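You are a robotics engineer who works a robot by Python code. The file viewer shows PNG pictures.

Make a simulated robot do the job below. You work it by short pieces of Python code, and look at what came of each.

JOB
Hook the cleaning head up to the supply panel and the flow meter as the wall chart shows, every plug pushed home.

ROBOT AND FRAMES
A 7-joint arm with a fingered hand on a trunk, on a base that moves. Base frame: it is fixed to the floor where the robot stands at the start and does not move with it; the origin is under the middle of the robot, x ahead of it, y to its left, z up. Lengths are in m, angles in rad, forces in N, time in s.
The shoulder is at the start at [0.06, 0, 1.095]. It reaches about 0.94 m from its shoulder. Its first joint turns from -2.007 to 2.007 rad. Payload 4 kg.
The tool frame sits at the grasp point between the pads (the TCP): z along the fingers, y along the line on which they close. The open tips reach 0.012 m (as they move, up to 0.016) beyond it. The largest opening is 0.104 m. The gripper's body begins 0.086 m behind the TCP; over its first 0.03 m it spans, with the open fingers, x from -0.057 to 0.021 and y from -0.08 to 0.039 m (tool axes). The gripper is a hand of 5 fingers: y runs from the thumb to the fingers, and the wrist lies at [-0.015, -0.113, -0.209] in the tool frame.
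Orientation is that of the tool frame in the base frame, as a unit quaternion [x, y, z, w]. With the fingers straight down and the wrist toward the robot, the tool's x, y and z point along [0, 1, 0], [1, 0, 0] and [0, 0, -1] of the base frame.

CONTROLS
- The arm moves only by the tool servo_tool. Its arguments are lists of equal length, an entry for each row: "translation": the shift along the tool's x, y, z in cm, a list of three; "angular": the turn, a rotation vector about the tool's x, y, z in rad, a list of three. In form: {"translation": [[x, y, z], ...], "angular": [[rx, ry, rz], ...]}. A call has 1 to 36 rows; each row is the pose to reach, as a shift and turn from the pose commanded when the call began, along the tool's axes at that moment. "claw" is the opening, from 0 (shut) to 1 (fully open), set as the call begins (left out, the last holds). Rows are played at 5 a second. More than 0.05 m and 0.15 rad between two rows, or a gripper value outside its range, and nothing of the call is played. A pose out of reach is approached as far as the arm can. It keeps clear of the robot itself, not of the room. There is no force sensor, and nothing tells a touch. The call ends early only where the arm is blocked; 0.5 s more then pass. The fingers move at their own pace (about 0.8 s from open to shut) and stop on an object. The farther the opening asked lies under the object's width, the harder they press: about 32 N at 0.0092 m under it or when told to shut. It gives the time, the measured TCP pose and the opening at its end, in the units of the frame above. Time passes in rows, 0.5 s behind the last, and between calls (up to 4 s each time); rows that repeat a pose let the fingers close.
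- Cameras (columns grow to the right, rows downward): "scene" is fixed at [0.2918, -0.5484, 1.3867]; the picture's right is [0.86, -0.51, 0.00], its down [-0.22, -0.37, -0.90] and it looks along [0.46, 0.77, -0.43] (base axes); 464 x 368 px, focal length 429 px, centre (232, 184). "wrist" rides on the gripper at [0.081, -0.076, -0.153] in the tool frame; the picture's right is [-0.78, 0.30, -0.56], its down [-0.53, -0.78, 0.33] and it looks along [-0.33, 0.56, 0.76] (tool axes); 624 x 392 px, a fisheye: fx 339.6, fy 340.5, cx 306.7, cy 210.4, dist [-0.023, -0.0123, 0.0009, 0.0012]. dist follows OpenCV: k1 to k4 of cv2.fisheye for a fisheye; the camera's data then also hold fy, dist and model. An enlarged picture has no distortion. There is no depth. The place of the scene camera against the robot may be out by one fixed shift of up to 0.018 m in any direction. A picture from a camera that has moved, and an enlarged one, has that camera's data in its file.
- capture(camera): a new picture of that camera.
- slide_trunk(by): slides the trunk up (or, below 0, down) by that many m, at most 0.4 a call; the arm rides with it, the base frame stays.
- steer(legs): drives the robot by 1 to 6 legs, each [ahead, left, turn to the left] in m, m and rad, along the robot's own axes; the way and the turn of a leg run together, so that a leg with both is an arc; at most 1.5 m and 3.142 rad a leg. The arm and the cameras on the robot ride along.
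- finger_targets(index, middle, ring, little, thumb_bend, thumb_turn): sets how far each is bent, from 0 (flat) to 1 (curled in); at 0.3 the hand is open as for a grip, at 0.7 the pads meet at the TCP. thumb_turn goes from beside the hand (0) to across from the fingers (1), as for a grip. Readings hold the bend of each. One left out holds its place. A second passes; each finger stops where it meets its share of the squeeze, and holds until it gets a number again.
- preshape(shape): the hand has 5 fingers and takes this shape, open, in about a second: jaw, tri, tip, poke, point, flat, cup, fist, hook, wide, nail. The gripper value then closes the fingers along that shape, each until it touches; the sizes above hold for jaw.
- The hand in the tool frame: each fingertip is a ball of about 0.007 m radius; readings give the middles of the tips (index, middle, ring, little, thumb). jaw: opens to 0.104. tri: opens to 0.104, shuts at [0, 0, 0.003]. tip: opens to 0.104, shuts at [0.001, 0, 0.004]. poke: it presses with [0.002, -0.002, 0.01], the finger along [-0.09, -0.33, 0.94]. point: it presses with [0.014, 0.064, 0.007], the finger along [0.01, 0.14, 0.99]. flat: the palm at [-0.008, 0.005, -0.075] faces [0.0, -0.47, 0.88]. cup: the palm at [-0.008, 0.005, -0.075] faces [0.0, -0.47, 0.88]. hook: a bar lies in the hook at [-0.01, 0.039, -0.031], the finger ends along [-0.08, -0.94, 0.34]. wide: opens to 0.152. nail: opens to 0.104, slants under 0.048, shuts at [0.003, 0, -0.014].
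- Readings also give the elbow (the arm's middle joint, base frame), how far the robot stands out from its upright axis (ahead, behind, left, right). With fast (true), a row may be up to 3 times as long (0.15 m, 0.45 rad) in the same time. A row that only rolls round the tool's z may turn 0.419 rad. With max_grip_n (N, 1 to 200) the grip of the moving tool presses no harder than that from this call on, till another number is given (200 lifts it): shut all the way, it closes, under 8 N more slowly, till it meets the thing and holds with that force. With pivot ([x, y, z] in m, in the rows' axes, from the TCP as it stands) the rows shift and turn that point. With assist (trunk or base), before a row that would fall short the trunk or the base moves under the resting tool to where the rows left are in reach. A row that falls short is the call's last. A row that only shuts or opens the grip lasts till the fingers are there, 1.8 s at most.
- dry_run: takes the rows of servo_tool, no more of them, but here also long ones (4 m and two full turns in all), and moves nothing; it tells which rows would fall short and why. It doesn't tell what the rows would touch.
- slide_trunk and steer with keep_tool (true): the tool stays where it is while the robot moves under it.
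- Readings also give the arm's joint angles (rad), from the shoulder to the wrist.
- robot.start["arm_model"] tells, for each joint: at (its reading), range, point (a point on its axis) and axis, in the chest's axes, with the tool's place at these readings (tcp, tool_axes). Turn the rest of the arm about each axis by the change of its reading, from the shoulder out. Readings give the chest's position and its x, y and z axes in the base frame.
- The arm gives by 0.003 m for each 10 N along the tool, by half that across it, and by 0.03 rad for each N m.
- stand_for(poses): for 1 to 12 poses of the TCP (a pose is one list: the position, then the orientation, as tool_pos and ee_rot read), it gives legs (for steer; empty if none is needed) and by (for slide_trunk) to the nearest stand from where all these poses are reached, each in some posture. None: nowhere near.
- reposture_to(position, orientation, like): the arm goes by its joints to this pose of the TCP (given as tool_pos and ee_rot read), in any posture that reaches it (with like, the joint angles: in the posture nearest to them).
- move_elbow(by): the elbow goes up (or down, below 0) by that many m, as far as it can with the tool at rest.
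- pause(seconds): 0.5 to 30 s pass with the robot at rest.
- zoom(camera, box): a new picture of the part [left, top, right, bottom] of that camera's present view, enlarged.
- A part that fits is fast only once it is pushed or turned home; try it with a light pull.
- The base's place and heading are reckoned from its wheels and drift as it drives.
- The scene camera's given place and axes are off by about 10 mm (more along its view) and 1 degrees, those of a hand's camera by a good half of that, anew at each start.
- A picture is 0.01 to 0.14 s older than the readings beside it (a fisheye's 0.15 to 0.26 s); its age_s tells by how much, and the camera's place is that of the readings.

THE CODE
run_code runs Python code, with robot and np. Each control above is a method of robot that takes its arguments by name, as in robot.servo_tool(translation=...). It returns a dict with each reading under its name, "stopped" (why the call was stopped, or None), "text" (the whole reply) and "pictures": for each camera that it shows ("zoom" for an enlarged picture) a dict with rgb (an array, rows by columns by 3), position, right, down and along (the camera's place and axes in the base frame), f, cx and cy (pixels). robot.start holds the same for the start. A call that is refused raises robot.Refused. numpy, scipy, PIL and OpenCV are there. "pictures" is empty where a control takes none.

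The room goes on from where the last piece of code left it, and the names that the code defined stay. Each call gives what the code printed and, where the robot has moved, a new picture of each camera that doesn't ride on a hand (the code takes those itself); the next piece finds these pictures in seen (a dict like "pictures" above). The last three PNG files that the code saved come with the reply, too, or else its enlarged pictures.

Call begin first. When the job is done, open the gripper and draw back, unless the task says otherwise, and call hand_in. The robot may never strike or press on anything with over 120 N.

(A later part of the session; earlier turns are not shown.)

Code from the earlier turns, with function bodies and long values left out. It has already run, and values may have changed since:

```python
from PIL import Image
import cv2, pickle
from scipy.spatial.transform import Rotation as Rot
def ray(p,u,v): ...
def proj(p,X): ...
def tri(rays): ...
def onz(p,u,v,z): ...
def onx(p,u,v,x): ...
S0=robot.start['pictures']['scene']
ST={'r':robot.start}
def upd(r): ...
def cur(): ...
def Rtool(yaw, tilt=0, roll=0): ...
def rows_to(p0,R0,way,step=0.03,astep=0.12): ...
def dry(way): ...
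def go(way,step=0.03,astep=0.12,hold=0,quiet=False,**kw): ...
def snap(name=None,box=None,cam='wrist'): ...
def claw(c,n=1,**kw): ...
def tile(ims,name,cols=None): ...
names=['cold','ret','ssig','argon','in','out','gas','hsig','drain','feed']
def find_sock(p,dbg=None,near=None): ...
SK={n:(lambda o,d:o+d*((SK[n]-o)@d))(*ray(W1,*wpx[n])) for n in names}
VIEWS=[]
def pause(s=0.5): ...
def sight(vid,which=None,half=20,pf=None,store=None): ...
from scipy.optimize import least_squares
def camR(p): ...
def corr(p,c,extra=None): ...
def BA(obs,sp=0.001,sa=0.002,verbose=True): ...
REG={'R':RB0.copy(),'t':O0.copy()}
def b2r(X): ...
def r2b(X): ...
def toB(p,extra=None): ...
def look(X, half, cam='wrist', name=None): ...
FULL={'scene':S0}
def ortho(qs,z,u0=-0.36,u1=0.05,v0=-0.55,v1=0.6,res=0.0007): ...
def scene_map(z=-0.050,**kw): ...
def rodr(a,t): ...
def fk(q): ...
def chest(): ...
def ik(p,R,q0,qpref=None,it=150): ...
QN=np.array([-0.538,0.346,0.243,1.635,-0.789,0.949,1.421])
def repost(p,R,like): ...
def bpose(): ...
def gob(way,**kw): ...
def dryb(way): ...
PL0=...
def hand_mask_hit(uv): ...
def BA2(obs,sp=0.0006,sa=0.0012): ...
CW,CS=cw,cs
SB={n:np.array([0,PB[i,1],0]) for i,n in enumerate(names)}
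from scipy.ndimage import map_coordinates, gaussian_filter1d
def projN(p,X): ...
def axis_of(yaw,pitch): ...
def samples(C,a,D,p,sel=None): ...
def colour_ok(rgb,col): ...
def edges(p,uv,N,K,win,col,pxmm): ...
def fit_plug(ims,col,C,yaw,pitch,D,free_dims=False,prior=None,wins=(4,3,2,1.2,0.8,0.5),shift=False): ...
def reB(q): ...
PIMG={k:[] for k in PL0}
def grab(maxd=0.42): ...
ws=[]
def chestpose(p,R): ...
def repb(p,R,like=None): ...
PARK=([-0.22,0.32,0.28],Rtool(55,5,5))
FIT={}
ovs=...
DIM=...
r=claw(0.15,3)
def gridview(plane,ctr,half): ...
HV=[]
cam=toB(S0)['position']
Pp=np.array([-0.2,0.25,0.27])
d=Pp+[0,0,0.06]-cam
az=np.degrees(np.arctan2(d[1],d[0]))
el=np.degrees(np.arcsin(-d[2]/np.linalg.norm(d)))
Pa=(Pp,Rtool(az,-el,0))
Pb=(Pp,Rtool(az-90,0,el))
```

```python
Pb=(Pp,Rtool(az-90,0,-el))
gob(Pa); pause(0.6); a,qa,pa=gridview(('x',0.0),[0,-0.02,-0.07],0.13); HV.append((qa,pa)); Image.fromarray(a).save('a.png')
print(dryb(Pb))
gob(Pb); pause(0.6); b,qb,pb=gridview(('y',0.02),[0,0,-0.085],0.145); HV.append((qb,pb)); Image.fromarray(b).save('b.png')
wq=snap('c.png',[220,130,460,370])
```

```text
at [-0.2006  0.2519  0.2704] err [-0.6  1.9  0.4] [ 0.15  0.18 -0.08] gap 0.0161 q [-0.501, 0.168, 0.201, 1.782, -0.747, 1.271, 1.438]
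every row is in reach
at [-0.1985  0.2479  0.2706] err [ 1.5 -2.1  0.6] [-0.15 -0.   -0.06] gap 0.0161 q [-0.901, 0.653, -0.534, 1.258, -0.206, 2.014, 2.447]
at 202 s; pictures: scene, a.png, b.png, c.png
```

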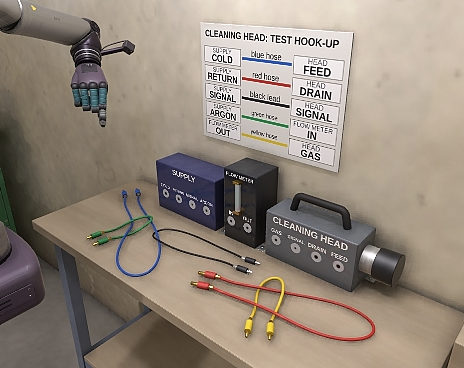

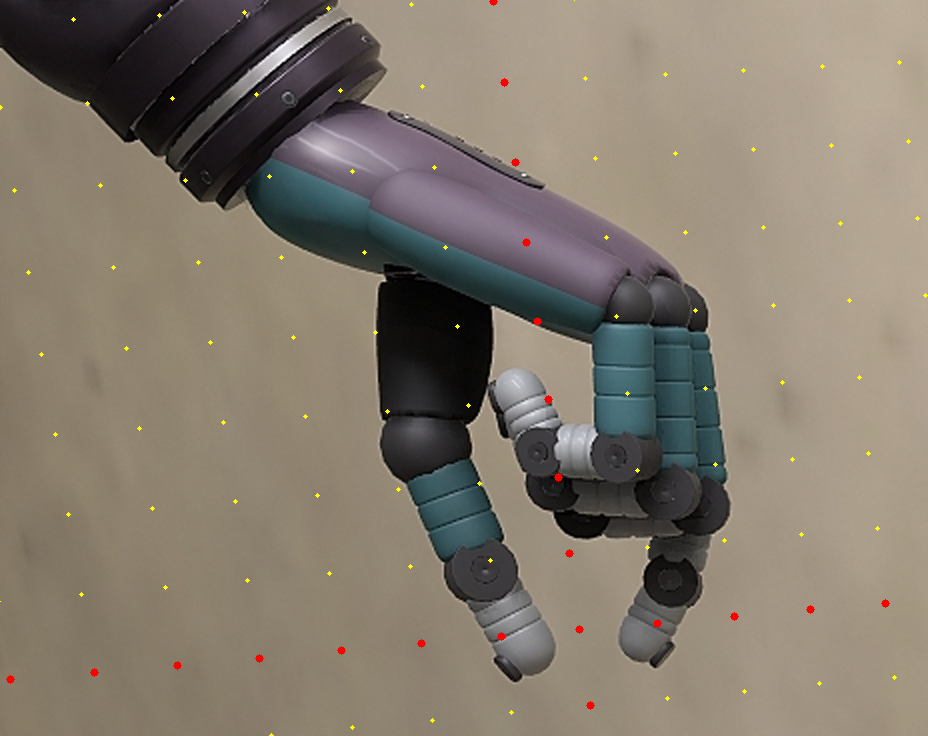

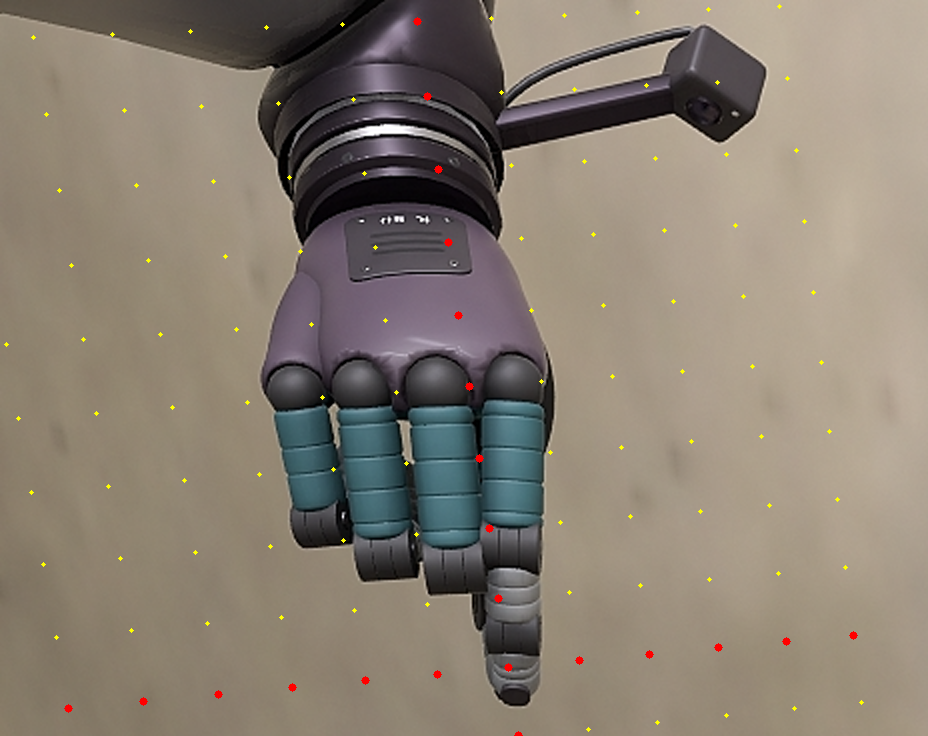

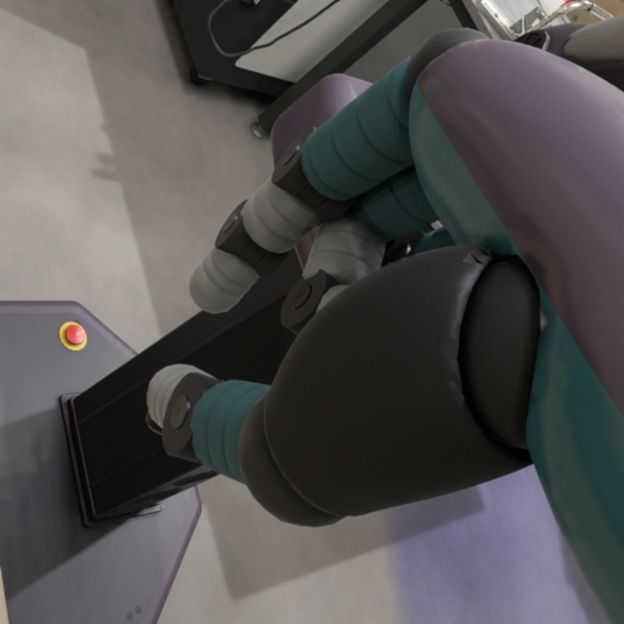

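```python
ZT=-0.0538
def hand_spheres(gap=0.016):
    o=(gap-0.016)/2
    ch={'index':[((0.0016,0.0152+o,0.004),.007),((0.003,0.025+o*.8,-0.010),.008),((0.006,0.036+o*.55,-0.030),.0085),((0.012,0.038,-0.076),.0095),((0.0,-0.04,-0.118),.016)],
    'mid':[((-0.01,0.008,-0.028),.008),((-0.011,0.037,-0.027),.0085),((-0.009,0.038,-0.079),.01),((-0.012,-0.04,-0.12),.018)],
    'ring':[((-0.027,0,-0.038),.008),((-0.029,0.029,-0.033),.0085),((-0.03,0.034,-0.08),.01)],
    'little':[((-0.04,-0.004,-0.047),.008),((-0.045,0.015,-0.045),.008),((-0.047,0.024,-0.082),.01),((-0.03,-0.045,-0.115),.017)],
    'thumb':[((0,-0.016-o,0.003),.007),((0.002,-0.023-o*.8,-0.018),.009),((0.005,-0.033-o*.5,-0.051),.012),((0.008,-0.025,-0.09),.016)],
    'wrist':[((-0.015,-0.062,-0.143),.033),((-0.015,-0.113,-0.209),.05)],
    'cam':[((0.015,-0.08,-0.165),.007),((0.07,-0.082,-0.162),.007),((0.084,-0.082,-0.161),.02)]}
    S=[];Nn=[]
    for n,c in ch.items():
        for (a,ra),(b,rb) in zip(c[:-1],c[1:]):
            for s in np.linspace(0,1,7): S.append(np.r_[np.array(a)*(1-s)+np.array(b)*s,ra*(1-s)+rb*s]);Nn.append(n)
    return np.array(S),Nn
BOX={'supply':([0.0005,0.08,ZT],[0.11,0.316,0.097]),'fm':([0.0005,-0.053,ZT],[0.11,0.053,0.147]),'tube':([-0.018,-0.012,0.026],[0.001,0.012,0.118]),'head':([0.0005,-0.317,ZT],[0.09,-0.083,0.072]),'handle':([0.03,-0.275,0.07],[0.06,-0.125,0.125]),'nozzle':([0.005,-0.41,-0.04],[0.09,-0.317,0.05]),'wall':([0.12,-2,-1],[1,2,2]),'table':([-0.299,-2,-0.1],[0.2,0.525,ZT]),'shelf':([-0.1,-1,-0.06],[0.2,-0.53,0.08])}
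def clear(p,R,gap=0.016,top=3):
    S,Nn=hand_spheres(gap); X=S[:,:3]@R.T+np.array(p); out=[]
    for b,(lo,hi) in BOX.items():
        d=np.maximum(np.array(lo)-X,X-np.array(hi)); dist=np.linalg.norm(np.maximum(d,0),axis=1)+np.minimum(d.max(1),0)-S[:,3]
        for n in set(Nn):
            m=np.array([x==n for x in Nn]); out.append((round(float(dist[m].min())*1000,1),b,n))
    return sorted(out)[:top]
PINCH=np.array([0.0008,0,0.0035])
for th in (25,35,40):
    R=Rtool(0,th); print(th)
    for n in ['cold','argon','in','out','gas','feed']:
        p=SB[n]+[-0.0145,0,0.001]-R@PINCH; print('  ',n,clear(p,R,0.016,4),np.round(ik(*chestpose(p,R),QN)[0],2))
f=FIT['b2']; R=Rtool(np.degrees(f['yaw']),35); p=f['C']+[0,0,0.001]-R@PINCH; print(clear(p,R,0.034,6),ik(*chestpose(p,R),QN))
f=FIT['b1']; R=Rtool(np.degrees(f['yaw']),35); p=f['C']+[0,0,0.001]-R@PINCH; print(clear(p,R,0.034,6),ik(*chestpose(p,R),QN))
```

```text
25
   cold [(7.1, 'supply', 'index'), (8.9, 'supply', 'thumb'), (30.1, 'supply', 'mid'), (47.7, 'table', 'index')] [-1.22  1.54 -1.31  1.33  0.72  0.98  1.95]
   argon [(7.1, 'supply', 'index'), (8.9, 'supply', 'thumb'), (27.3, 'fm', 'index'), (30.1, 'supply', 'mid')] [-1.02  1.39 -1.17  1.62  0.72  0.59  1.65]
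   in [(-4.5, 'tube', 'index'), (7.1, 'fm', 'index'), (8.9, 'fm', 'thumb'), (11.6, 'tube', 'mid')] [-0.82  1.28 -1.06  1.68  0.66  0.39  1.51]
   out [(-3.1, 'tube', 'thumb'), (7.1, 'fm', 'index'), (8.9, 'fm', 'thumb'), (19.4, 'fm', 'cam')] [-0.66  1.22 -0.98  1.69  0.59  0.28  1.45]
   gas [(7.1, 'head', 'index'), (8.9, 'head', 'thumb'), (19.3, 'fm', 'cam'), (30.1, 'head', 'mid')] [-0.38  1.14 -0.84  1.65  0.43  0.16  1.39]
   feed [(7.1, 'head', 'index'), (8.9, 'head', 'thumb'), (18.0, 'nozzle', 'index'), (30.1, 'head', 'mid')] [ 0.16  1.1  -0.58  1.4   0.05  0.11  1.39]
35
   cold [(7.1, 'supply', 'index'), (8.9, 'supply', 'thumb'), (33.7, 'supply', 'mid'), (47.8, 'table', 'index')] [-1.33  1.67 -1.41  1.43  0.88  0.89  2.  ]
   argon [(7.1, 'supply', 'index'), (8.9, 'supply', 'thumb'), (31.2, 'fm', 'index'), (33.7, 'supply', 'mid')] [-1.11  1.48 -1.21  1.72  0.92  0.45  1.64]
   in [(-0.4, 'tube', 'index'), (7.1, 'fm', 'index'), (8.9, 'fm', 'thumb'), (16.0, 'tube', 'mid')] [-0.86  1.31 -1.04  1.78  0.87  0.18  1.45]
   out [(1.3, 'tube', 'thumb'), (7.1, 'fm', 'index'), (8.9, 'fm', 'thumb'), (25.2, 'tube', 'mid')] [ 0.89  1.54  1.26  1.79 -2.43  1.55  2.82]
   gas [(7.1, 'head', 'index'), (8.9, 'head', 'thumb'), (33.7, 'head', 'mid'), (35.0, 'fm', 'cam')] [ 1.06  1.53  1.25  1.75 -2.46  1.38  2.69]
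   feed [(7.1, 'head', 'index'), (8.9, 'head', 'thumb'), (19.9, 'nozzle', 'index'), (33.7, 'head', 'mid')] [ 1.24  1.47  1.17  1.5  -2.38  0.99  2.46]
40
   cold [(7.1, 'supply', 'index'), (8.9, 'supply', 'thumb'), (35.1, 'supply', 'mid'), (47.7, 'table', 'thumb')] [-1.37  1.75 -1.46  1.47  0.95  0.86  2.05]
   argon [(7.1, 'supply', 'index'), (8.9, 'supply', 'thumb'), (33.2, 'fm', 'index'), (35.2, 'supply', 'mid')] [-1.15  1.53 -1.22  1.75  1.02  0.37  1.65]
   in [(1.7, 'tube', 'index'), (7.1, 'fm', 'index'), (8.9, 'fm', 'thumb'), (18.2, 'tube', 'mid')] [ 0.8   1.63  1.29  1.82 -2.54  1.67  2.93]
   out [(3.2, 'tube', 'thumb'), (7.1, 'fm', 'index'), (8.9, 'fm', 'thumb'), (26.9, 'tube', 'mid')] [ 0.93  1.62  1.29  1.82 -2.58  1.58  2.85]
   gas [(7.1, 'head', 'index'), (8.9, 'head', 'thumb'), (35.1, 'head', 'mid'), (39.0, 'fm', 'thumb')] [ 1.11  1.61  1.29  1.78 -2.61  1.39  2.72]
   feed [(7.1, 'head', 'index'), (8.9, 'head', 'thumb'), (20.5, 'nozzle', 'index'), (35.1, 'head', 'mid')] [ 1.31  1.58  1.27  1.54 -2.54  1.01  2.48]
[(0.8, 'table', 'thumb'), (0.9, 'table', 'index'), (12.2, 'table', 'ring'), (13.3, 'table', 'little'), (17.6, 'table', 'mid'), (19.6, 'supply', 'little')] (array([ 0.1194,  1.5948,  1.18  ,  1.4653, -2.5053,  1.0629,  2.5277]), np.float64(0.00015260366001017188), np.float64(0.3569936457268228))
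[(0.8, 'table', 'thumb'), (0.9, 'table', 'index'), (12.1, 'table', 'ring'), (13.3, 'table', 'little'), (17.5, 'table', 'mid'), (54.9, 'supply', 'ring')] (array([ 0.0787,  1.6051,  1.1914,  1.5318, -2.5272,  1.1582,  2.5899]), np.float64(0.00015327253977073376), np.float64(0.3351013341127915))
at 202 s; pictures: none, as the robot has not moved
```

```python
def ikb(p,R,q0=None,pref=None,dz=0):
    pc,Rc=chestpose(p,R); pc=pc-[0,0,dz]
    return ik(pc,Rc,QN if q0 is None else q0,pref)
QI=np.array([-0.3,0.5,-0.1,1.7,-0.7,0.8,2.0])
for dz in (0,-0.15,-0.28):
    print(dz)
    R=Rtool(0,37)
    for n in ['cold','argon','in','gas','feed']:
        p=SB[n]+[-0.0145,0,0.001]-R@PINCH; q,e,m=ikb(p,R,QI,QI,dz); print('  ',n,np.round(q,2),round(e,4))
    for k in ['b2','r2','r1','g1','y2']:
        C=FIT[k]['C'] if k in FIT else np.r_[PL0[k][0],-0.046]; R=Rtool(PL0[k][1],35); p=C-R@PINCH
        q,e,m=ikb(p,R,QI,QI,dz); print('  ',k,np.round(q,2),round(e,4),clear(p,R,0.03,4)[2:])
```

```text
0
   cold [-0.93  1.11 -0.48  1.44 -0.67  0.78  3.  ] 0.001
   argon [-0.88  1.14 -0.78  1.73 -0.59  0.32  2.89] 0.0003
   in [-0.79  1.2  -0.9   1.8  -0.33  0.09  2.58] 0.0003
   gas [-0.42  1.19 -0.87  1.76 -0.2  -0.14  2.21] 0.0003
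   feed [ 0.11  1.15 -0.67  1.51 -0.37 -0.2   2.  ] 0.0002
   b2 [-1.07  1.29 -0.73  1.46 -0.26 -0.13  2.08] 0.0003 [(11.2, 'table', 'ring'), (12.3, 'table', 'little')]
   r2 [ 0.62  1.07 -0.21  1.64 -1.93 -1.15  1.31] 0.0002 [(12.7, 'table', 'ring'), (13.9, 'table', 'little')]
   r1 [ 0.57  1.08 -0.2   1.59 -1.88 -1.12  1.38] 0.0002 [(12.1, 'table', 'ring'), (13.3, 'table', 'little')]
   g1 [ 0.58  1.6   1.19  1.57 -0.65  0.96 -0.71] 0.0003 [(12.3, 'table', 'ring'), (13.5, 'table', 'little')]
   y2 [ 0.39  1.68 -1.12  0.44  0.86  2.01  3.  ] 0.1778 [(4.9, 'head', 'wrist'), (9.0, 'handle', 'wrist')]
-0.15
   cold [-0.78  0.75 -0.25  1.47 -0.85  1.04  2.88] 0.0001
   argon [-0.58  0.61 -0.36  1.76 -1.02  0.73  2.87] 0.0002
   in [-0.48  0.59 -0.48  1.83 -1.08  0.53  2.83] 0.0003
   gas [-0.36  0.71 -0.78  1.79 -0.7   0.15  2.34] 0.0003
   feed [ 0.29  0.73 -0.39  1.55 -0.73  0.1   2.01] 0.0001
   b2 [-0.94  0.86 -0.52  1.54 -0.78  0.11  2.25] 0.0004 [(11.2, 'table', 'ring'), (12.3, 'table', 'little')]
   r2 [ 1.63  1.37  1.42  1.72 -0.57  0.99 -0.41] 0.0003 [(12.7, 'table', 'ring'), (13.9, 'table', 'little')]
   r1 [ 1.53  1.37  1.41  1.67 -0.58  0.92 -0.35] 0.0003 [(12.1, 'table', 'ring'), (13.3, 'table', 'little')]
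   g1 [ 0.64  1.38  1.42  1.65 -0.54  1.12 -0.53] 0.0003 [(12.3, 'table', 'ring'), (13.5, 'table', 'little')]
   y2 [ 0.34  1.47 -1.21  0.51  0.75  2.01  3.  ] 0.1695 [(4.9, 'head', 'wrist'), (9.0, 'handle', 'wrist')]
-0.28
   cold [-0.73  0.56 -0.17  1.35 -0.83  1.26  2.66] 0.0001
   argon [-0.47  0.37 -0.22  1.64 -0.92  0.97  2.56] 0.0001
   in [-0.33  0.33 -0.28  1.7  -0.92  0.8   2.44] 0.0001
   gas [-0.06  0.36 -0.36  1.67 -0.79  0.53  2.13] 0.0001
   feed [ 0.47  0.52 -0.12  1.42 -0.53  0.41  1.64] 0.0002
   b2 [-0.59  0.57  0.    1.46 -0.9   0.47  2.04] 0.0001 [(11.2, 'table', 'ring'), (12.3, 'table', 'little')]
   r2 [ 1.65  1.26  1.69  1.64 -0.52  1.2  -0.22] 0.0003 [(12.7, 'table', 'ring'), (13.9, 'table', 'little')]
   r1 [ 1.55  1.23  1.64  1.6  -0.51  1.12 -0.19] 0.0003 [(12.1, 'table', 'ring'), (13.3, 'table', 'little')]
   g1 [ 0.66  1.23  1.64  1.57 -0.43  1.3  -0.38] 0.0002 [(12.3, 'table', 'ring'), (13.5, 'table', 'little')]
   y2 [ 0.52  1.38 -0.1   0.03 -0.39  2.01  3.  ] 0.3005 [(4.9, 'head', 'wrist'), (9.0, 'handle', 'wrist')]
at 202 s; pictures: none, as the robot has not moved
```

```python
gob(([-0.15,0.33,0.22],Rtool(45,20,0)))
r=upd(robot.slide_trunk(by=-0.28,keep_tool=True)); print(r['text'])
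pause(0.5)
def register(obs,prior_t=0.003,prior_a=0.003):
    # small pose correction of one wrist view from the socket sightings (robot frame)
    def res(e):
        out=[e[:3]/prior_t,e[3:]/prior_a]
        for o in obs:
            q=corr(o['p'],CW,e); X=SK[o['name']]; out.append((proj(q,X)-o['uv'])/q['f']*np.linalg.norm(X-q['position'])/0.00007)
        return np.concatenate(out)
    s=least_squares(res,np.zeros(6),x_scale=0.001,loss='soft_l1',f_scale=3); return s.x,np.abs(s.fun[6:]).max()*0.07
o=[]; w,g=sight(40,pf=lambda p:corr(p,CW),store=o,half=24); print(g); e,m=register(o); print(np.round(e*1000,2),m)
Image.fromarray(w['rgb']).save('a.png')
```

```text
at [-0.1521  0.3304  0.2212] err [-2.1  0.4  1.2] [-0.16 -0.14 -0.12] gap 0.0161 q [-1.075, 0.26, -0.401, 1.895, -0.782, 0.777, 2.115]
clock: 209.9
tool_pos: [0.5549, 0.5193, 1.0552]
ee_rot: [0.84, 0.514, 0.15, -0.089]
finger_gap: 0.0161
shape: tip
bend: [0.64, 0.93, 0.95, 0.96, 0.65, 1.0]
fingertips: [[0.0016, 0.0152, 0.0041], [-0.0086, -0.0041, -0.047], [-0.0249, -0.0065, -0.0549], [-0.0361, -0.008, -0.0623], [0.0003, -0.0163, 0.003]]
joint angles: [-1.059, 0.12, -0.387, 1.216, -0.571, 1.424, 1.559]
elbow: [0.2294, 0.2081, 1.1659]
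trunk travel left (down, up): [-0.395, 0.595]
robot x, y, heading: [0.1604, 0.146, 0.308]
stands out: [0.517, 0.276, 0.316, 0.276]
chest position: [0.1642, 0.1494, 0.8161]
chest axes: [[0.9521, 0.3057, -0.0008], [-0.3057, 0.9521, -0.0013], [0.0003, 0.0015, 1.0]]
[('cold', np.float64(0.6)), ('ret', np.float64(0.7)), ('ssig', np.float64(0.7)), ('drain', np.float64(0.9)), ('feed', np.float64(0.9))]
[ 0.31  0.65 -0.12 -0.77 -0.43  0.32] 0.011471920407232194
at 210 s; pictures: scene, a.png
```

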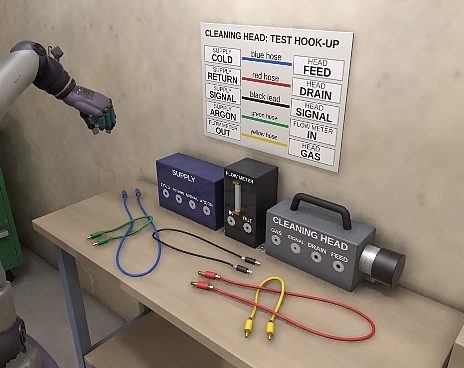

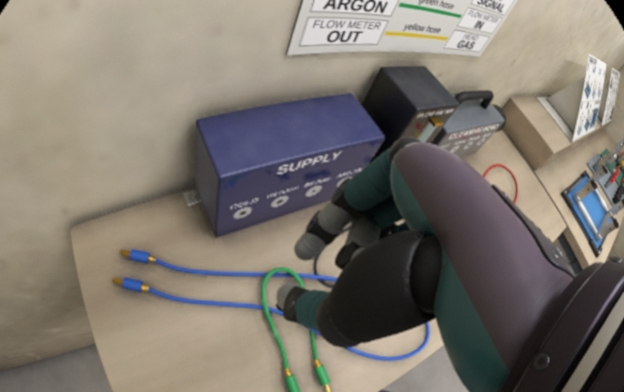

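```python
def pathclear(way,gap=0.016,n=12):
    p0,R0=bpose(); worst=[]
    for p,R in way:
        rv=Rot.from_matrix(R0.T@R).as_rotvec()
        for s in np.linspace(0,1,n)[1:]: worst+=clear(p0+(np.array(p)-p0)*s,R0@Rot.from_rotvec(rv*s).as_matrix(),gap,1)
        p0,R0=np.array(p),R
    return min(worst)
def safe(way,gap=0.03,margin=4,**kw):
    if not isinstance(way,list): way=[way]
    c=pathclear(way,gap); d=dryb(way)
    if c[0]<margin or not d.startswith('every'): raise Exception('not going: %s %s'%(c,d))
    return gob(way,**kw)
def gpose(C,yaw,tilt,back=0.001,up=0.001,roll=0):
    R=Rtool(yaw,tilt,roll); a=axis_of(np.radians(yaw),0); return np.array(C)-back*a+[0,0,up]-R@PINCH,R
def opening(g): return g/0.1038
def refit(col,f,cams=('wrist','scene'),half=0.04,prior=None,wins=(3,2,1.2,0.8,0.5),shift=True):
    FULL['wrist']=snap(); ims=[look(f['C']+0.005*axis_of(f['yaw'],f['pitch']),half*(1 if c=='wrist' else 1.25),c) for c in cams]
    g=fit_plug(ims,col,f['C'],f['yaw'],f['pitch'],DIM[col],prior=prior,wins=wins,shift=shift); g['ims']=ims
    print('plug',g['C'],'yaw,pitch',np.round(np.degrees([g['yaw'],g['pitch']]),1),g['n'],'sd',np.round(g['sd'][:3]*1000,2),'shift',np.round(g['shift']*1000,2)); return g
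f=FIT['b2']; p,R=gpose(f['C'],np.degrees(f['yaw']),35)
claw(opening(0.032),2)
safe([(p+[0,0,0.2],R),(p+[0,0,0.035],R)],step=0.02); pause(0.6)
f=refit('b',f); tile(f['ov'],'a.png'); print(ST['r']['fingertips'])
```

```text
at [ 0.0071  0.425  -0.0084] err [ 0.4 -1.   0.1] [ 0.04  0.   -0.27] gap 0.0297 q [-0.862, 0.552, -0.421, 1.435, -0.325, 0.428, 1.574]
plug [ 0.0083  0.429  -0.047 ] yaw,pitch [59.2 -0.1] [42, 24] sd [0.46 0.46 0.55] shift [ 0.02  0.08  0.   -0.11]
[[0.0, 0.024, 0.0041], [-0.0086, -0.0041, -0.047], [-0.0249, -0.0065, -0.0549], [-0.0361, -0.008, -0.0623], [-0.0003, -0.0242, 0.0033]]
at 216 s; pictures: scene, a.png
```

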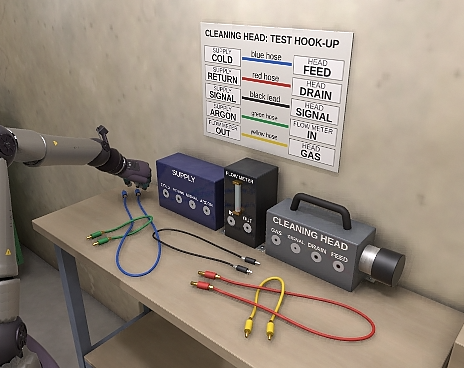

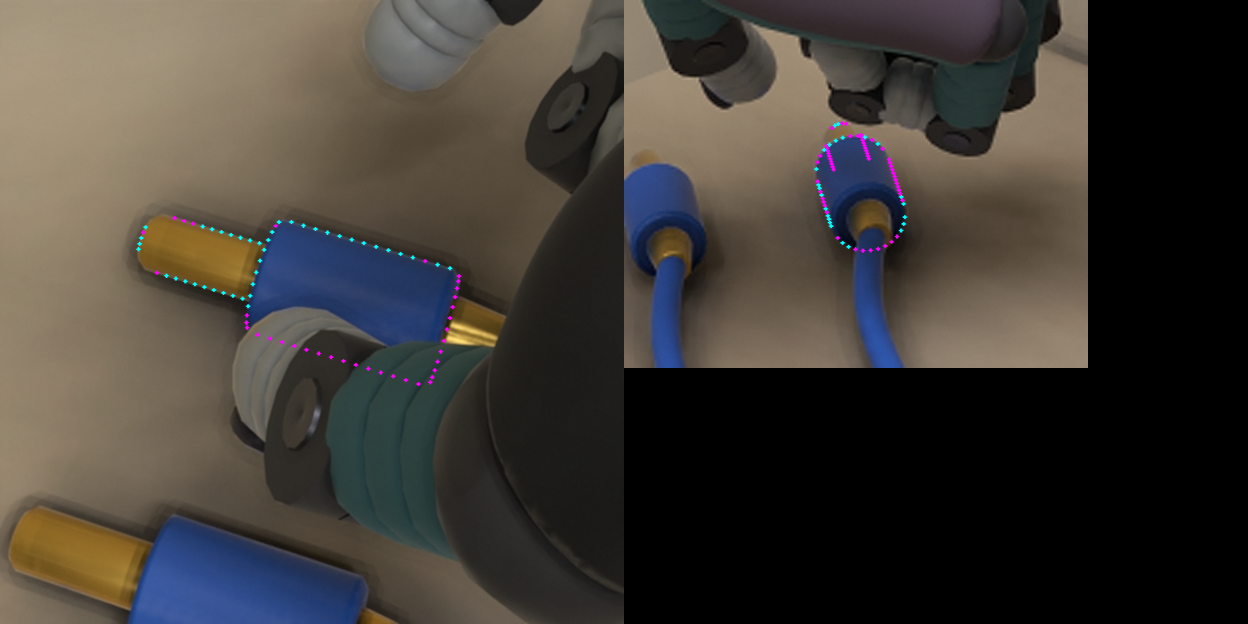

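```python
p,R=gpose(f['C'],np.degrees(f['yaw']),35,up=0.0012)
gob((p+[0,0,0.006],R),step=0.008); gob((p,R),step=0.003); pause(0.5)
f2=refit('b',f); tile(f2['ov'],'a.png'); print(ST['r']['fingertips'])
def inhand(f):
    p,R=bpose(); return R.T@(f['C']-p),R.T@f['a']
def tipsB():
    p,R=bpose(); t=np.array(ST['r']['fingertips']); return (t@R.T+p)[[0,4]]
print(inhand(f2)); print(tipsB()-f2['C'])
```

```text
at [ 0.0054  0.4257 -0.0364] err [-1.  -0.2  1. ] [0.01 0.11 0.09] gap 0.0297 q [-0.887, 0.592, -0.45, 1.471, -0.333, 0.361, 1.614]
at [ 0.0071  0.425  -0.0414] err [ 0.7 -0.9  2. ] [ 0.24 -0.19  0.12] gap 0.0344 q [-0.885, 0.602, -0.456, 1.473, -0.332, 0.346, 1.62]
plug [ 0.0089  0.4293 -0.0507] yaw,pitch [59.9  0.7] [39, 5] sd [0.52 0.47 1.  ] shift [ 0.07 -0.21 -0.21  0.07]
[[0.0008, 0.0151, 0.002], [-0.0092, -0.0042, -0.0496], [-0.0252, -0.0071, -0.0569], [-0.0358, -0.0088, -0.064], [0.002, -0.0172, 0.001]]
(array([-0.0023, -0.0008,  0.0086]), array([ 0.8242, -0.0104,  0.5661]))
[[ 0.0131 -0.0093  0.0071]
 [-0.0145  0.0076  0.0087]]
at 219 s; pictures: scene, a.png
```

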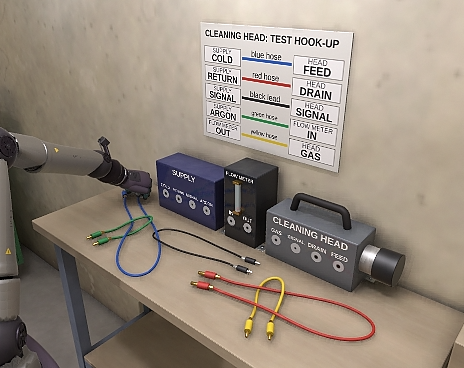

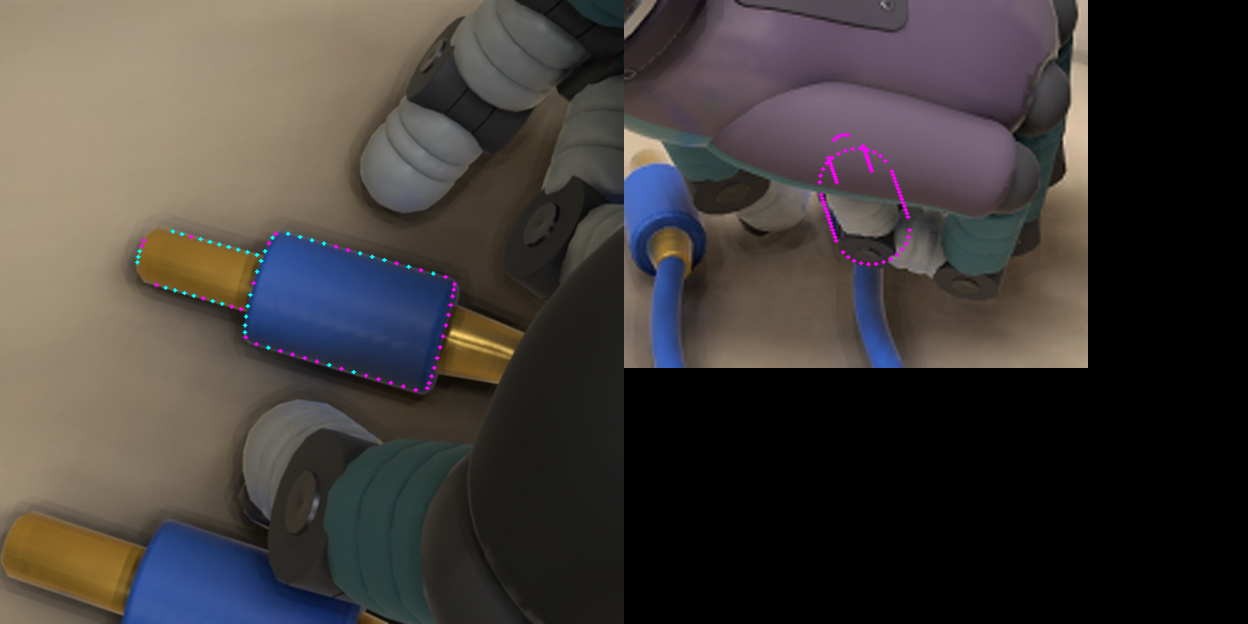

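```python
print(ST['r']['text']); r=pause(0.5); print(r['text'])
FULL['wrist']=snap(); q=look(f['C'],0.04); im=q['rgb'].copy()
for t in tipsB():
    uv=proj(q,t); cv2.circle(im,(int(uv[0]),int(uv[1])),int(0.007*q['f']/((t-q['position'])@q['along'])),(255,0,0),1)
Image.fromarray(im).save('a.png')
```

```text
clock: 219.2
tool_pos: [0.6778, 0.6598, 0.7912]
ee_rot: [0.745, 0.595, 0.235, -0.19]
finger_gap: 0.0302
shape: tip
bend: [0.66, 0.94, 0.96, 0.98, 0.59, 1.0]
fingertips: [[0.0008, 0.0151, 0.002], [-0.0092, -0.0042, -0.0496], [-0.0252, -0.0071, -0.0569], [-0.0358, -0.0088, -0.064], [0.002, -0.0172, 0.001]]
joint angles: [-0.885, 0.604, -0.454, 1.473, -0.33, 0.344, 1.62]
elbow: [0.2946, 0.3536, 1.1029]
trunk travel left (down, up): [-0.395, 0.595]
robot x, y, heading: [0.1604, 0.146, 0.308]
stands out: [0.68, 0.276, 0.353, 0.276]
chest position: [0.1643, 0.1497, 0.816]
chest axes: [[0.9521, 0.3058, -0.001], [-0.3058, 0.9521, -0.0016], [0.0005, 0.0018, 1.0]]
clock: 219.7
tool_pos: [0.6789, 0.6595, 0.7907]
ee_rot: [0.744, 0.595, 0.236, -0.189]
finger_gap: 0.0242
shape: tip
bend: [0.63, 0.97, 0.98, 1.0, 0.61, 1.0]
fingertips: [[0.0013, 0.0163, 0.0033], [-0.0084, -0.0039, -0.0534], [-0.0252, -0.0071, -0.0603], [-0.0358, -0.0067, -0.0659], [0.0018, -0.0172, 0.0018]]
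joint angles: [-0.885, 0.604, -0.454, 1.473, -0.332, 0.344, 1.62]
elbow: [0.2946, 0.3536, 1.1029]
trunk travel left (down, up): [-0.395, 0.595]
robot x, y, heading: [0.1604, 0.146, 0.308]
stands out: [0.68, 0.276, 0.354, 0.276]
chest position: [0.1643, 0.1496, 0.8162]
chest axes: [[0.9521, 0.3057, -0.001], [-0.3057, 0.9521, -0.0014], [0.0005, 0.0017, 1.0]]
at 220 s; pictures: scene, a.png
```

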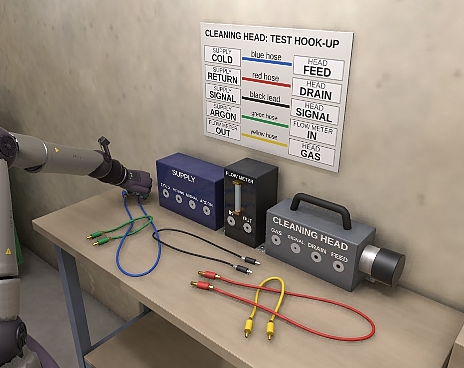

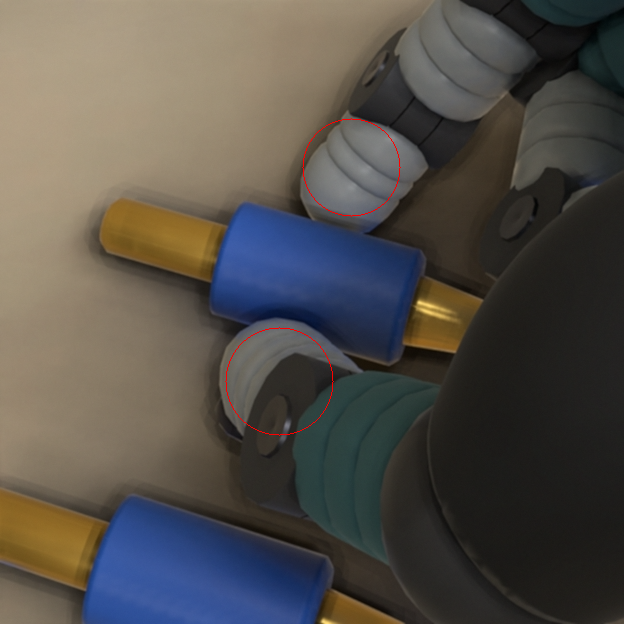

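```python
r=pause(0.5); print(r['finger_gap'],r['bend'],r['fingertips'][0],r['fingertips'][4])
r=claw(0.0,4); print(r['finger_gap'],r['bend'],r['fingertips'][0],r['fingertips'][4],bpose()[0])
r=pause(1.0); print(r['finger_gap'],r['bend'],r['fingertips'][0],r['fingertips'][4],bpose()[0])
def showtips(q,im=None):
    im=q['rgb'].copy() if im is None else im
    for t in tipsB():
        uv=proj(q,t); cv2.circle(im,(int(uv[0]),int(uv[1])),int(0.007*q['f']/((t-q['position'])@q['along'])),(255,0,0),1)
    return im
FULL['wrist']=snap(); q=look(f['C'],0.04); Image.fromarray(showtips(q)).save('a.png')
```

```text
0.0311 [0.6, 0.94, 0.96, 0.97, 0.58, 1.0] [0.0014, 0.02, 0.003] [0.0011, -0.0213, 0.0023]
0.0159 [0.68, 1.0, 1.0, 1.0, 0.63, 1.0] [0.0009, 0.0114, 0.002] [0.0017, -0.0126, 0.0008] [ 0.0086  0.4257 -0.0434]
0.0159 [0.68, 1.0, 1.0, 1.0, 0.63, 1.0] [0.0009, 0.0114, 0.002] [0.0017, -0.0126, 0.0008] [ 0.0086  0.4257 -0.0434]
at 223 s; pictures: scene, a.png
```

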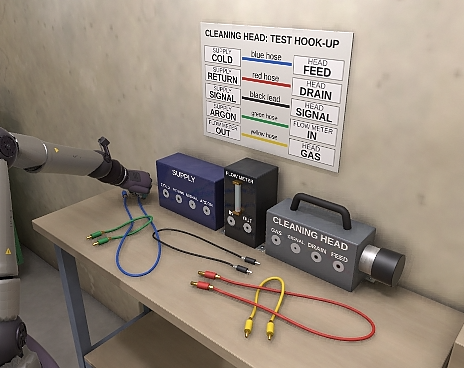

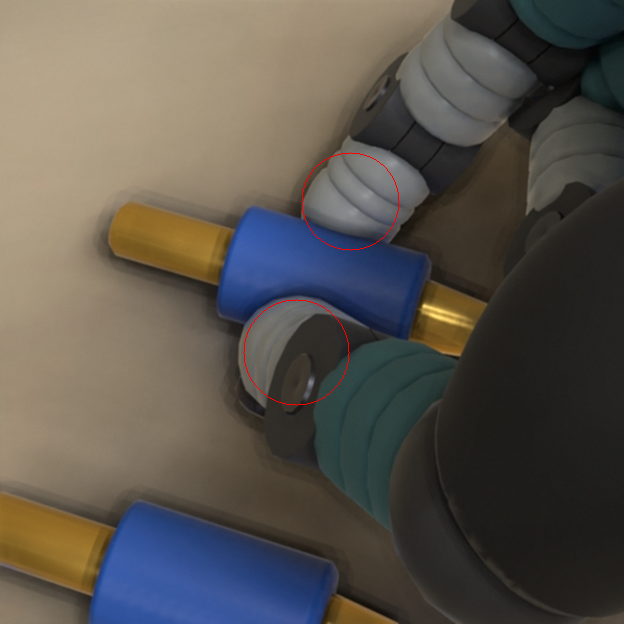

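```python
p,R=bpose()
gob((p+[0,0,0.045],R),step=0.008); r=pause(0.8); print(r['finger_gap'],r['fingertips'][0],r['fingertips'][4])
H={'C':np.array([0.001,-0.0005,0.004]),'a':np.array([np.cos(np.radians(35)),0,np.sin(np.radians(35))])}
def held(col,cams=('wrist','scene'),wins=(3,2,1.2,0.8,0.5),prior=None,shift=True):
    p,R=bpose(); a=R@H['a']; f=dict(C=p+R@H['C'],yaw=np.arctan2(a[1],a[0]),pitch=np.arcsin(a[2]))
    g=refit(col,f,cams,wins=wins,prior=prior,shift=shift); c,a=inhand(g)
    print('in hand',np.round(c*1000,1),'tilt',round(np.degrees(np.arctan2(a[2],a[0])),1),'side',round(np.degrees(np.arcsin(a[1])),1)); g['hC'],g['ha']=c,a; return g
g=held('b'); tile([showtips(q,o) for q,o in zip(g['ims'],g['ov'])],'a.png')
```

```text
at [ 0.0075  0.4253 -0.0003] err [-1.1 -0.4 -1.9] [-0.06  0.25 -0.11] gap 0.0154 q [-0.86, 0.545, -0.419, 1.417, -0.312, 0.45, 1.555]
0.0147 [0.0016, 0.0125, 0.0025] [0.0001, -0.0125, 0.0017]
plug [ 0.0088  0.4282 -0.006 ] yaw,pitch [61.9 -0.1] [34, 2] sd [0.42 0.48 0.47] shift [ 0.01 -0.05 -0.04  0.03]
in hand [-0.5 -0.5  6.5] tilt 35.1 side -2.6
at 225 s; pictures: scene, a.png
```

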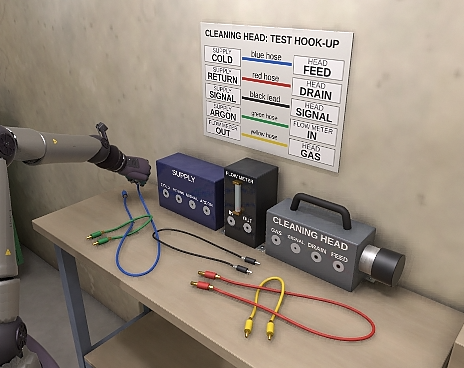

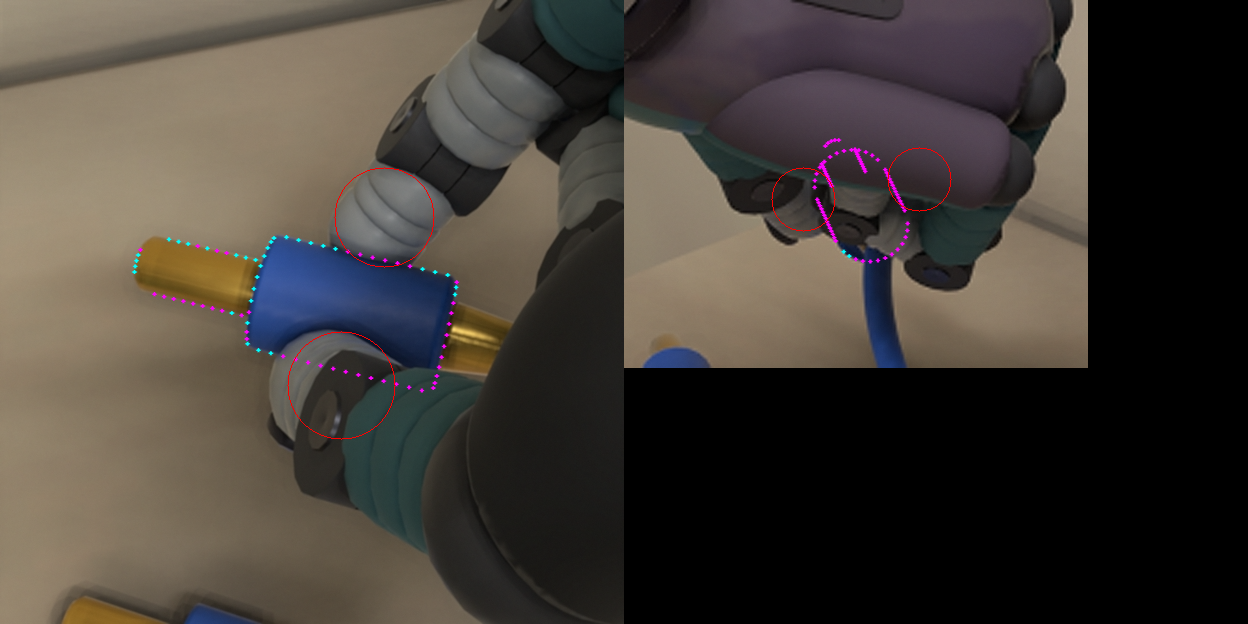

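```python
H['C'],H['a']=np.array([0.0,-0.0005,0.005]),g['ha']
def ipose(sock,gapd,col,off=(0,0),roll=0,dy=0,dp=0):
    # tool pose that puts the pin tip gapd in front of the socket, plug axis along +u
    R0=Rtool(0,np.degrees(np.arctan2(H['a'][2],H['a'][0])),roll); a=R0@H['a']; t=axis_of(np.radians(dy),np.radians(dp))
    c=np.cross(a,t); R=Rot.from_rotvec(c/max(np.linalg.norm(c),1e-9)*np.arcsin(np.linalg.norm(c))).as_matrix()@R0
    D=DIM[col]; tip=SB[sock]+[-gapd,off[0],off[1]]
    return tip-R@(H['C']+H['a']*(D[1]/2+D[3])),R
def tipof(g,col): return g['C']+g['a']*(DIM[col][1]/2+DIM[col][3])
P1=ipose('cold',0.02,'b')
safe([(np.array([-0.04,0.39,0.02]),Rtool(45,35)),(np.array([-0.075,0.31,0.015]),Rtool(15,35)),P1],step=0.012,astep=0.07,gap=0.016); r=pause(0.8); print(r['finger_gap'],r['fingertips'][0],r['fingertips'][4])
g=held('b'); tile([showtips(q,o) for q,o in zip(g['ims'],g['ov'])],'a.png'); print(tipof(g,'b')-SB['cold'])
Image.fromarray(FULL['wrist']['rgb']).save('b.png')
```

```text
at [-0.0551  0.28    0.0047] err [-1.5  0.2  0.6] [-0.3   0.05  0.05] gap 0.0154 q [-1.237, 0.661, -0.906, 1.428, -0.382, 1.162, 2.438]
0.0154 [0.0013, 0.0111, 0.0034] [0.0022, -0.0135, 0.0019]
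plug [-0.0519  0.2814 -0.0011] yaw,pitch [-4.2  1.3] [42, 22] sd [0.41 0.42 0.42] shift [-0.08  0.   -0.05 -0.01]
in hand [-0.9 -1.6  6.5] tilt 33.8 side 1.8
[-0.0213 -0.001  -0.0004]
at 231 s; pictures: scene, a.png, b.png
```

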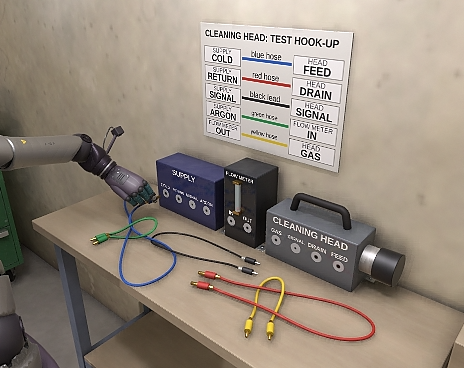

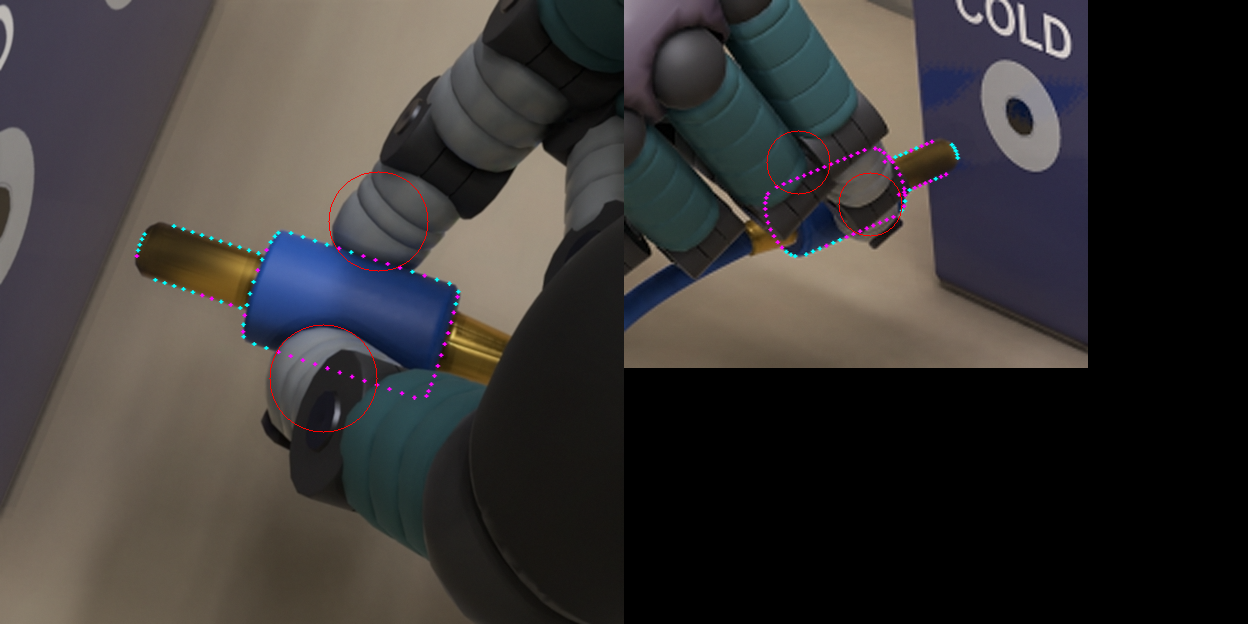

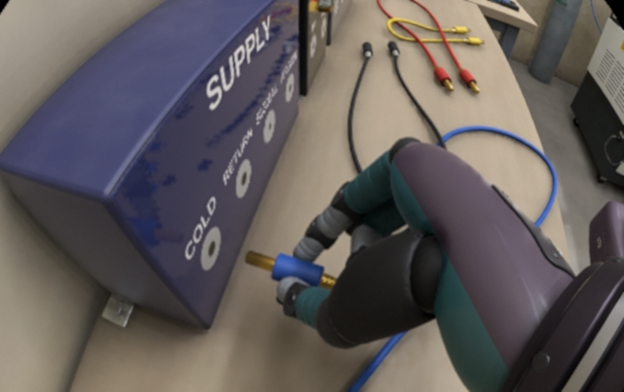

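```python
def regview(sock=None,maxd=0.33):
    o=[]; p,R=bpose(); wh=[n for n in names if np.linalg.norm(SB[n]-p)<maxd-0.1 and n not in DONE]
    w,g=sight(99,which=wh,pf=lambda p:corr(p,CW),store=o,half=24); VIEWS.pop(); FULL['wrist']=w
    o=[x for x,gg in zip(o,g) if gg[1]<4]
    if not o: print('no socket seen'); return np.zeros(6)
    e,m=register(o,0.0006,0.0012); print('reg',[x['name'] for x in o],np.round(e*1000,2),round(m,2)); return e
DONE=set()
def look2(X,half,e):
    w=FULL['wrist']; q=toB(w,e); uv=proj(q,X); h=half/np.linalg.norm(np.array(X)-q['position'])*w['f']
    return toB(snap(None,[max(0,uv[0]-h),max(0,uv[1]-h),min(624,uv[0]+h),min(392,uv[1]+h)]),e)
def measure(sock,col,wins=(2.5,1.5,1.0,0.7,0.5),e=None,prior=None,name='a.png',inside=False):
    e=regview() if e is None else e
    p,R=bpose(); a=R@H['a']; C=p+R@H['C']; X=C+0.012*a
    ims=[look2(X,0.04,e),look(X,0.045,'scene')]
    if inside:
        for q in ims: pass
    g=fit_plug(ims,col,C,np.arctan2(a[1],a[0]),np.arcsin(a[2]),DIM[col],prior=prior if prior is not None else [0.003]*3+[0.1,0.1],wins=wins); g['ims']=ims
    g['hC'],g['ha']=inhand(g); t=tipof(g,col)-SB[sock]; g['tip']=t
    print('tip-socket mm',np.round(t*1000,2),'yaw,pitch',np.round(np.degrees([g['yaw'],g['pitch']]),1),g['n'],'sd',np.round(g['sd'][:3]*1000,2),np.round(np.degrees(g['sd'][3:5]),1),'| in hand',np.round(g['hC']*1000,1),round(np.degrees(np.arctan2(g['ha'][2],g['ha'][0])),1),round(np.degrees(np.arcsin(g['ha'][1])),1))
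    for q,o in zip(ims,g['ov']):
        uv=proj(q,SB[sock]); cv2.drawMarker(o,(int(uv[0]),int(uv[1])),(255,255,0),0,9)
    if name: tile([g['ov'][0],cv2.resize(g['ov'][1],(787,624),interpolation=cv2.INTER_CUBIC)],name)
    return g
def keep(g): H['C'],H['a']=g['hC'],g['ha']
g=measure('cold','b',name=None); keep(g)
gob(ipose('cold',0.008,'b'),step=0.005,astep=0.03); pause(0.6)
g=measure('cold','b')
```

```text
reg ['cold', 'ret', 'ssig', 'argon'] [-0.01 -0.63 -0.47  0.21  0.35 -0.12] 0.05
tip-socket mm [-21.72  -1.4   -0.29] yaw,pitch [-4.4  1.4] [34, 18] sd [0.04 0.05 0.06] [0.2 0.2] | in hand [-1.2 -1.3  6.2] 33.7 2.0
at [-0.0413  0.28    0.0054] err [-0.2  1.3 -0.4] [-0.06 -0.12 -0.38] gap 0.0154 q [-1.192, 0.649, -0.881, 1.414, -0.38, 1.112, 2.356]
reg ['cold', 'ret', 'ssig', 'argon'] [ 0.15 -0.59  0.5   0.01 -0.1  -1.62] 0.05
tip-socket mm [-6.99  0.17  1.23] yaw,pitch [0.2 1.1] [37, 7] sd [0.04 0.05 0.08] [0.2 0.2] | in hand [ 0.3 -0.1  6.1] 32.9 1.5
at 233 s; pictures: scene, a.png
```

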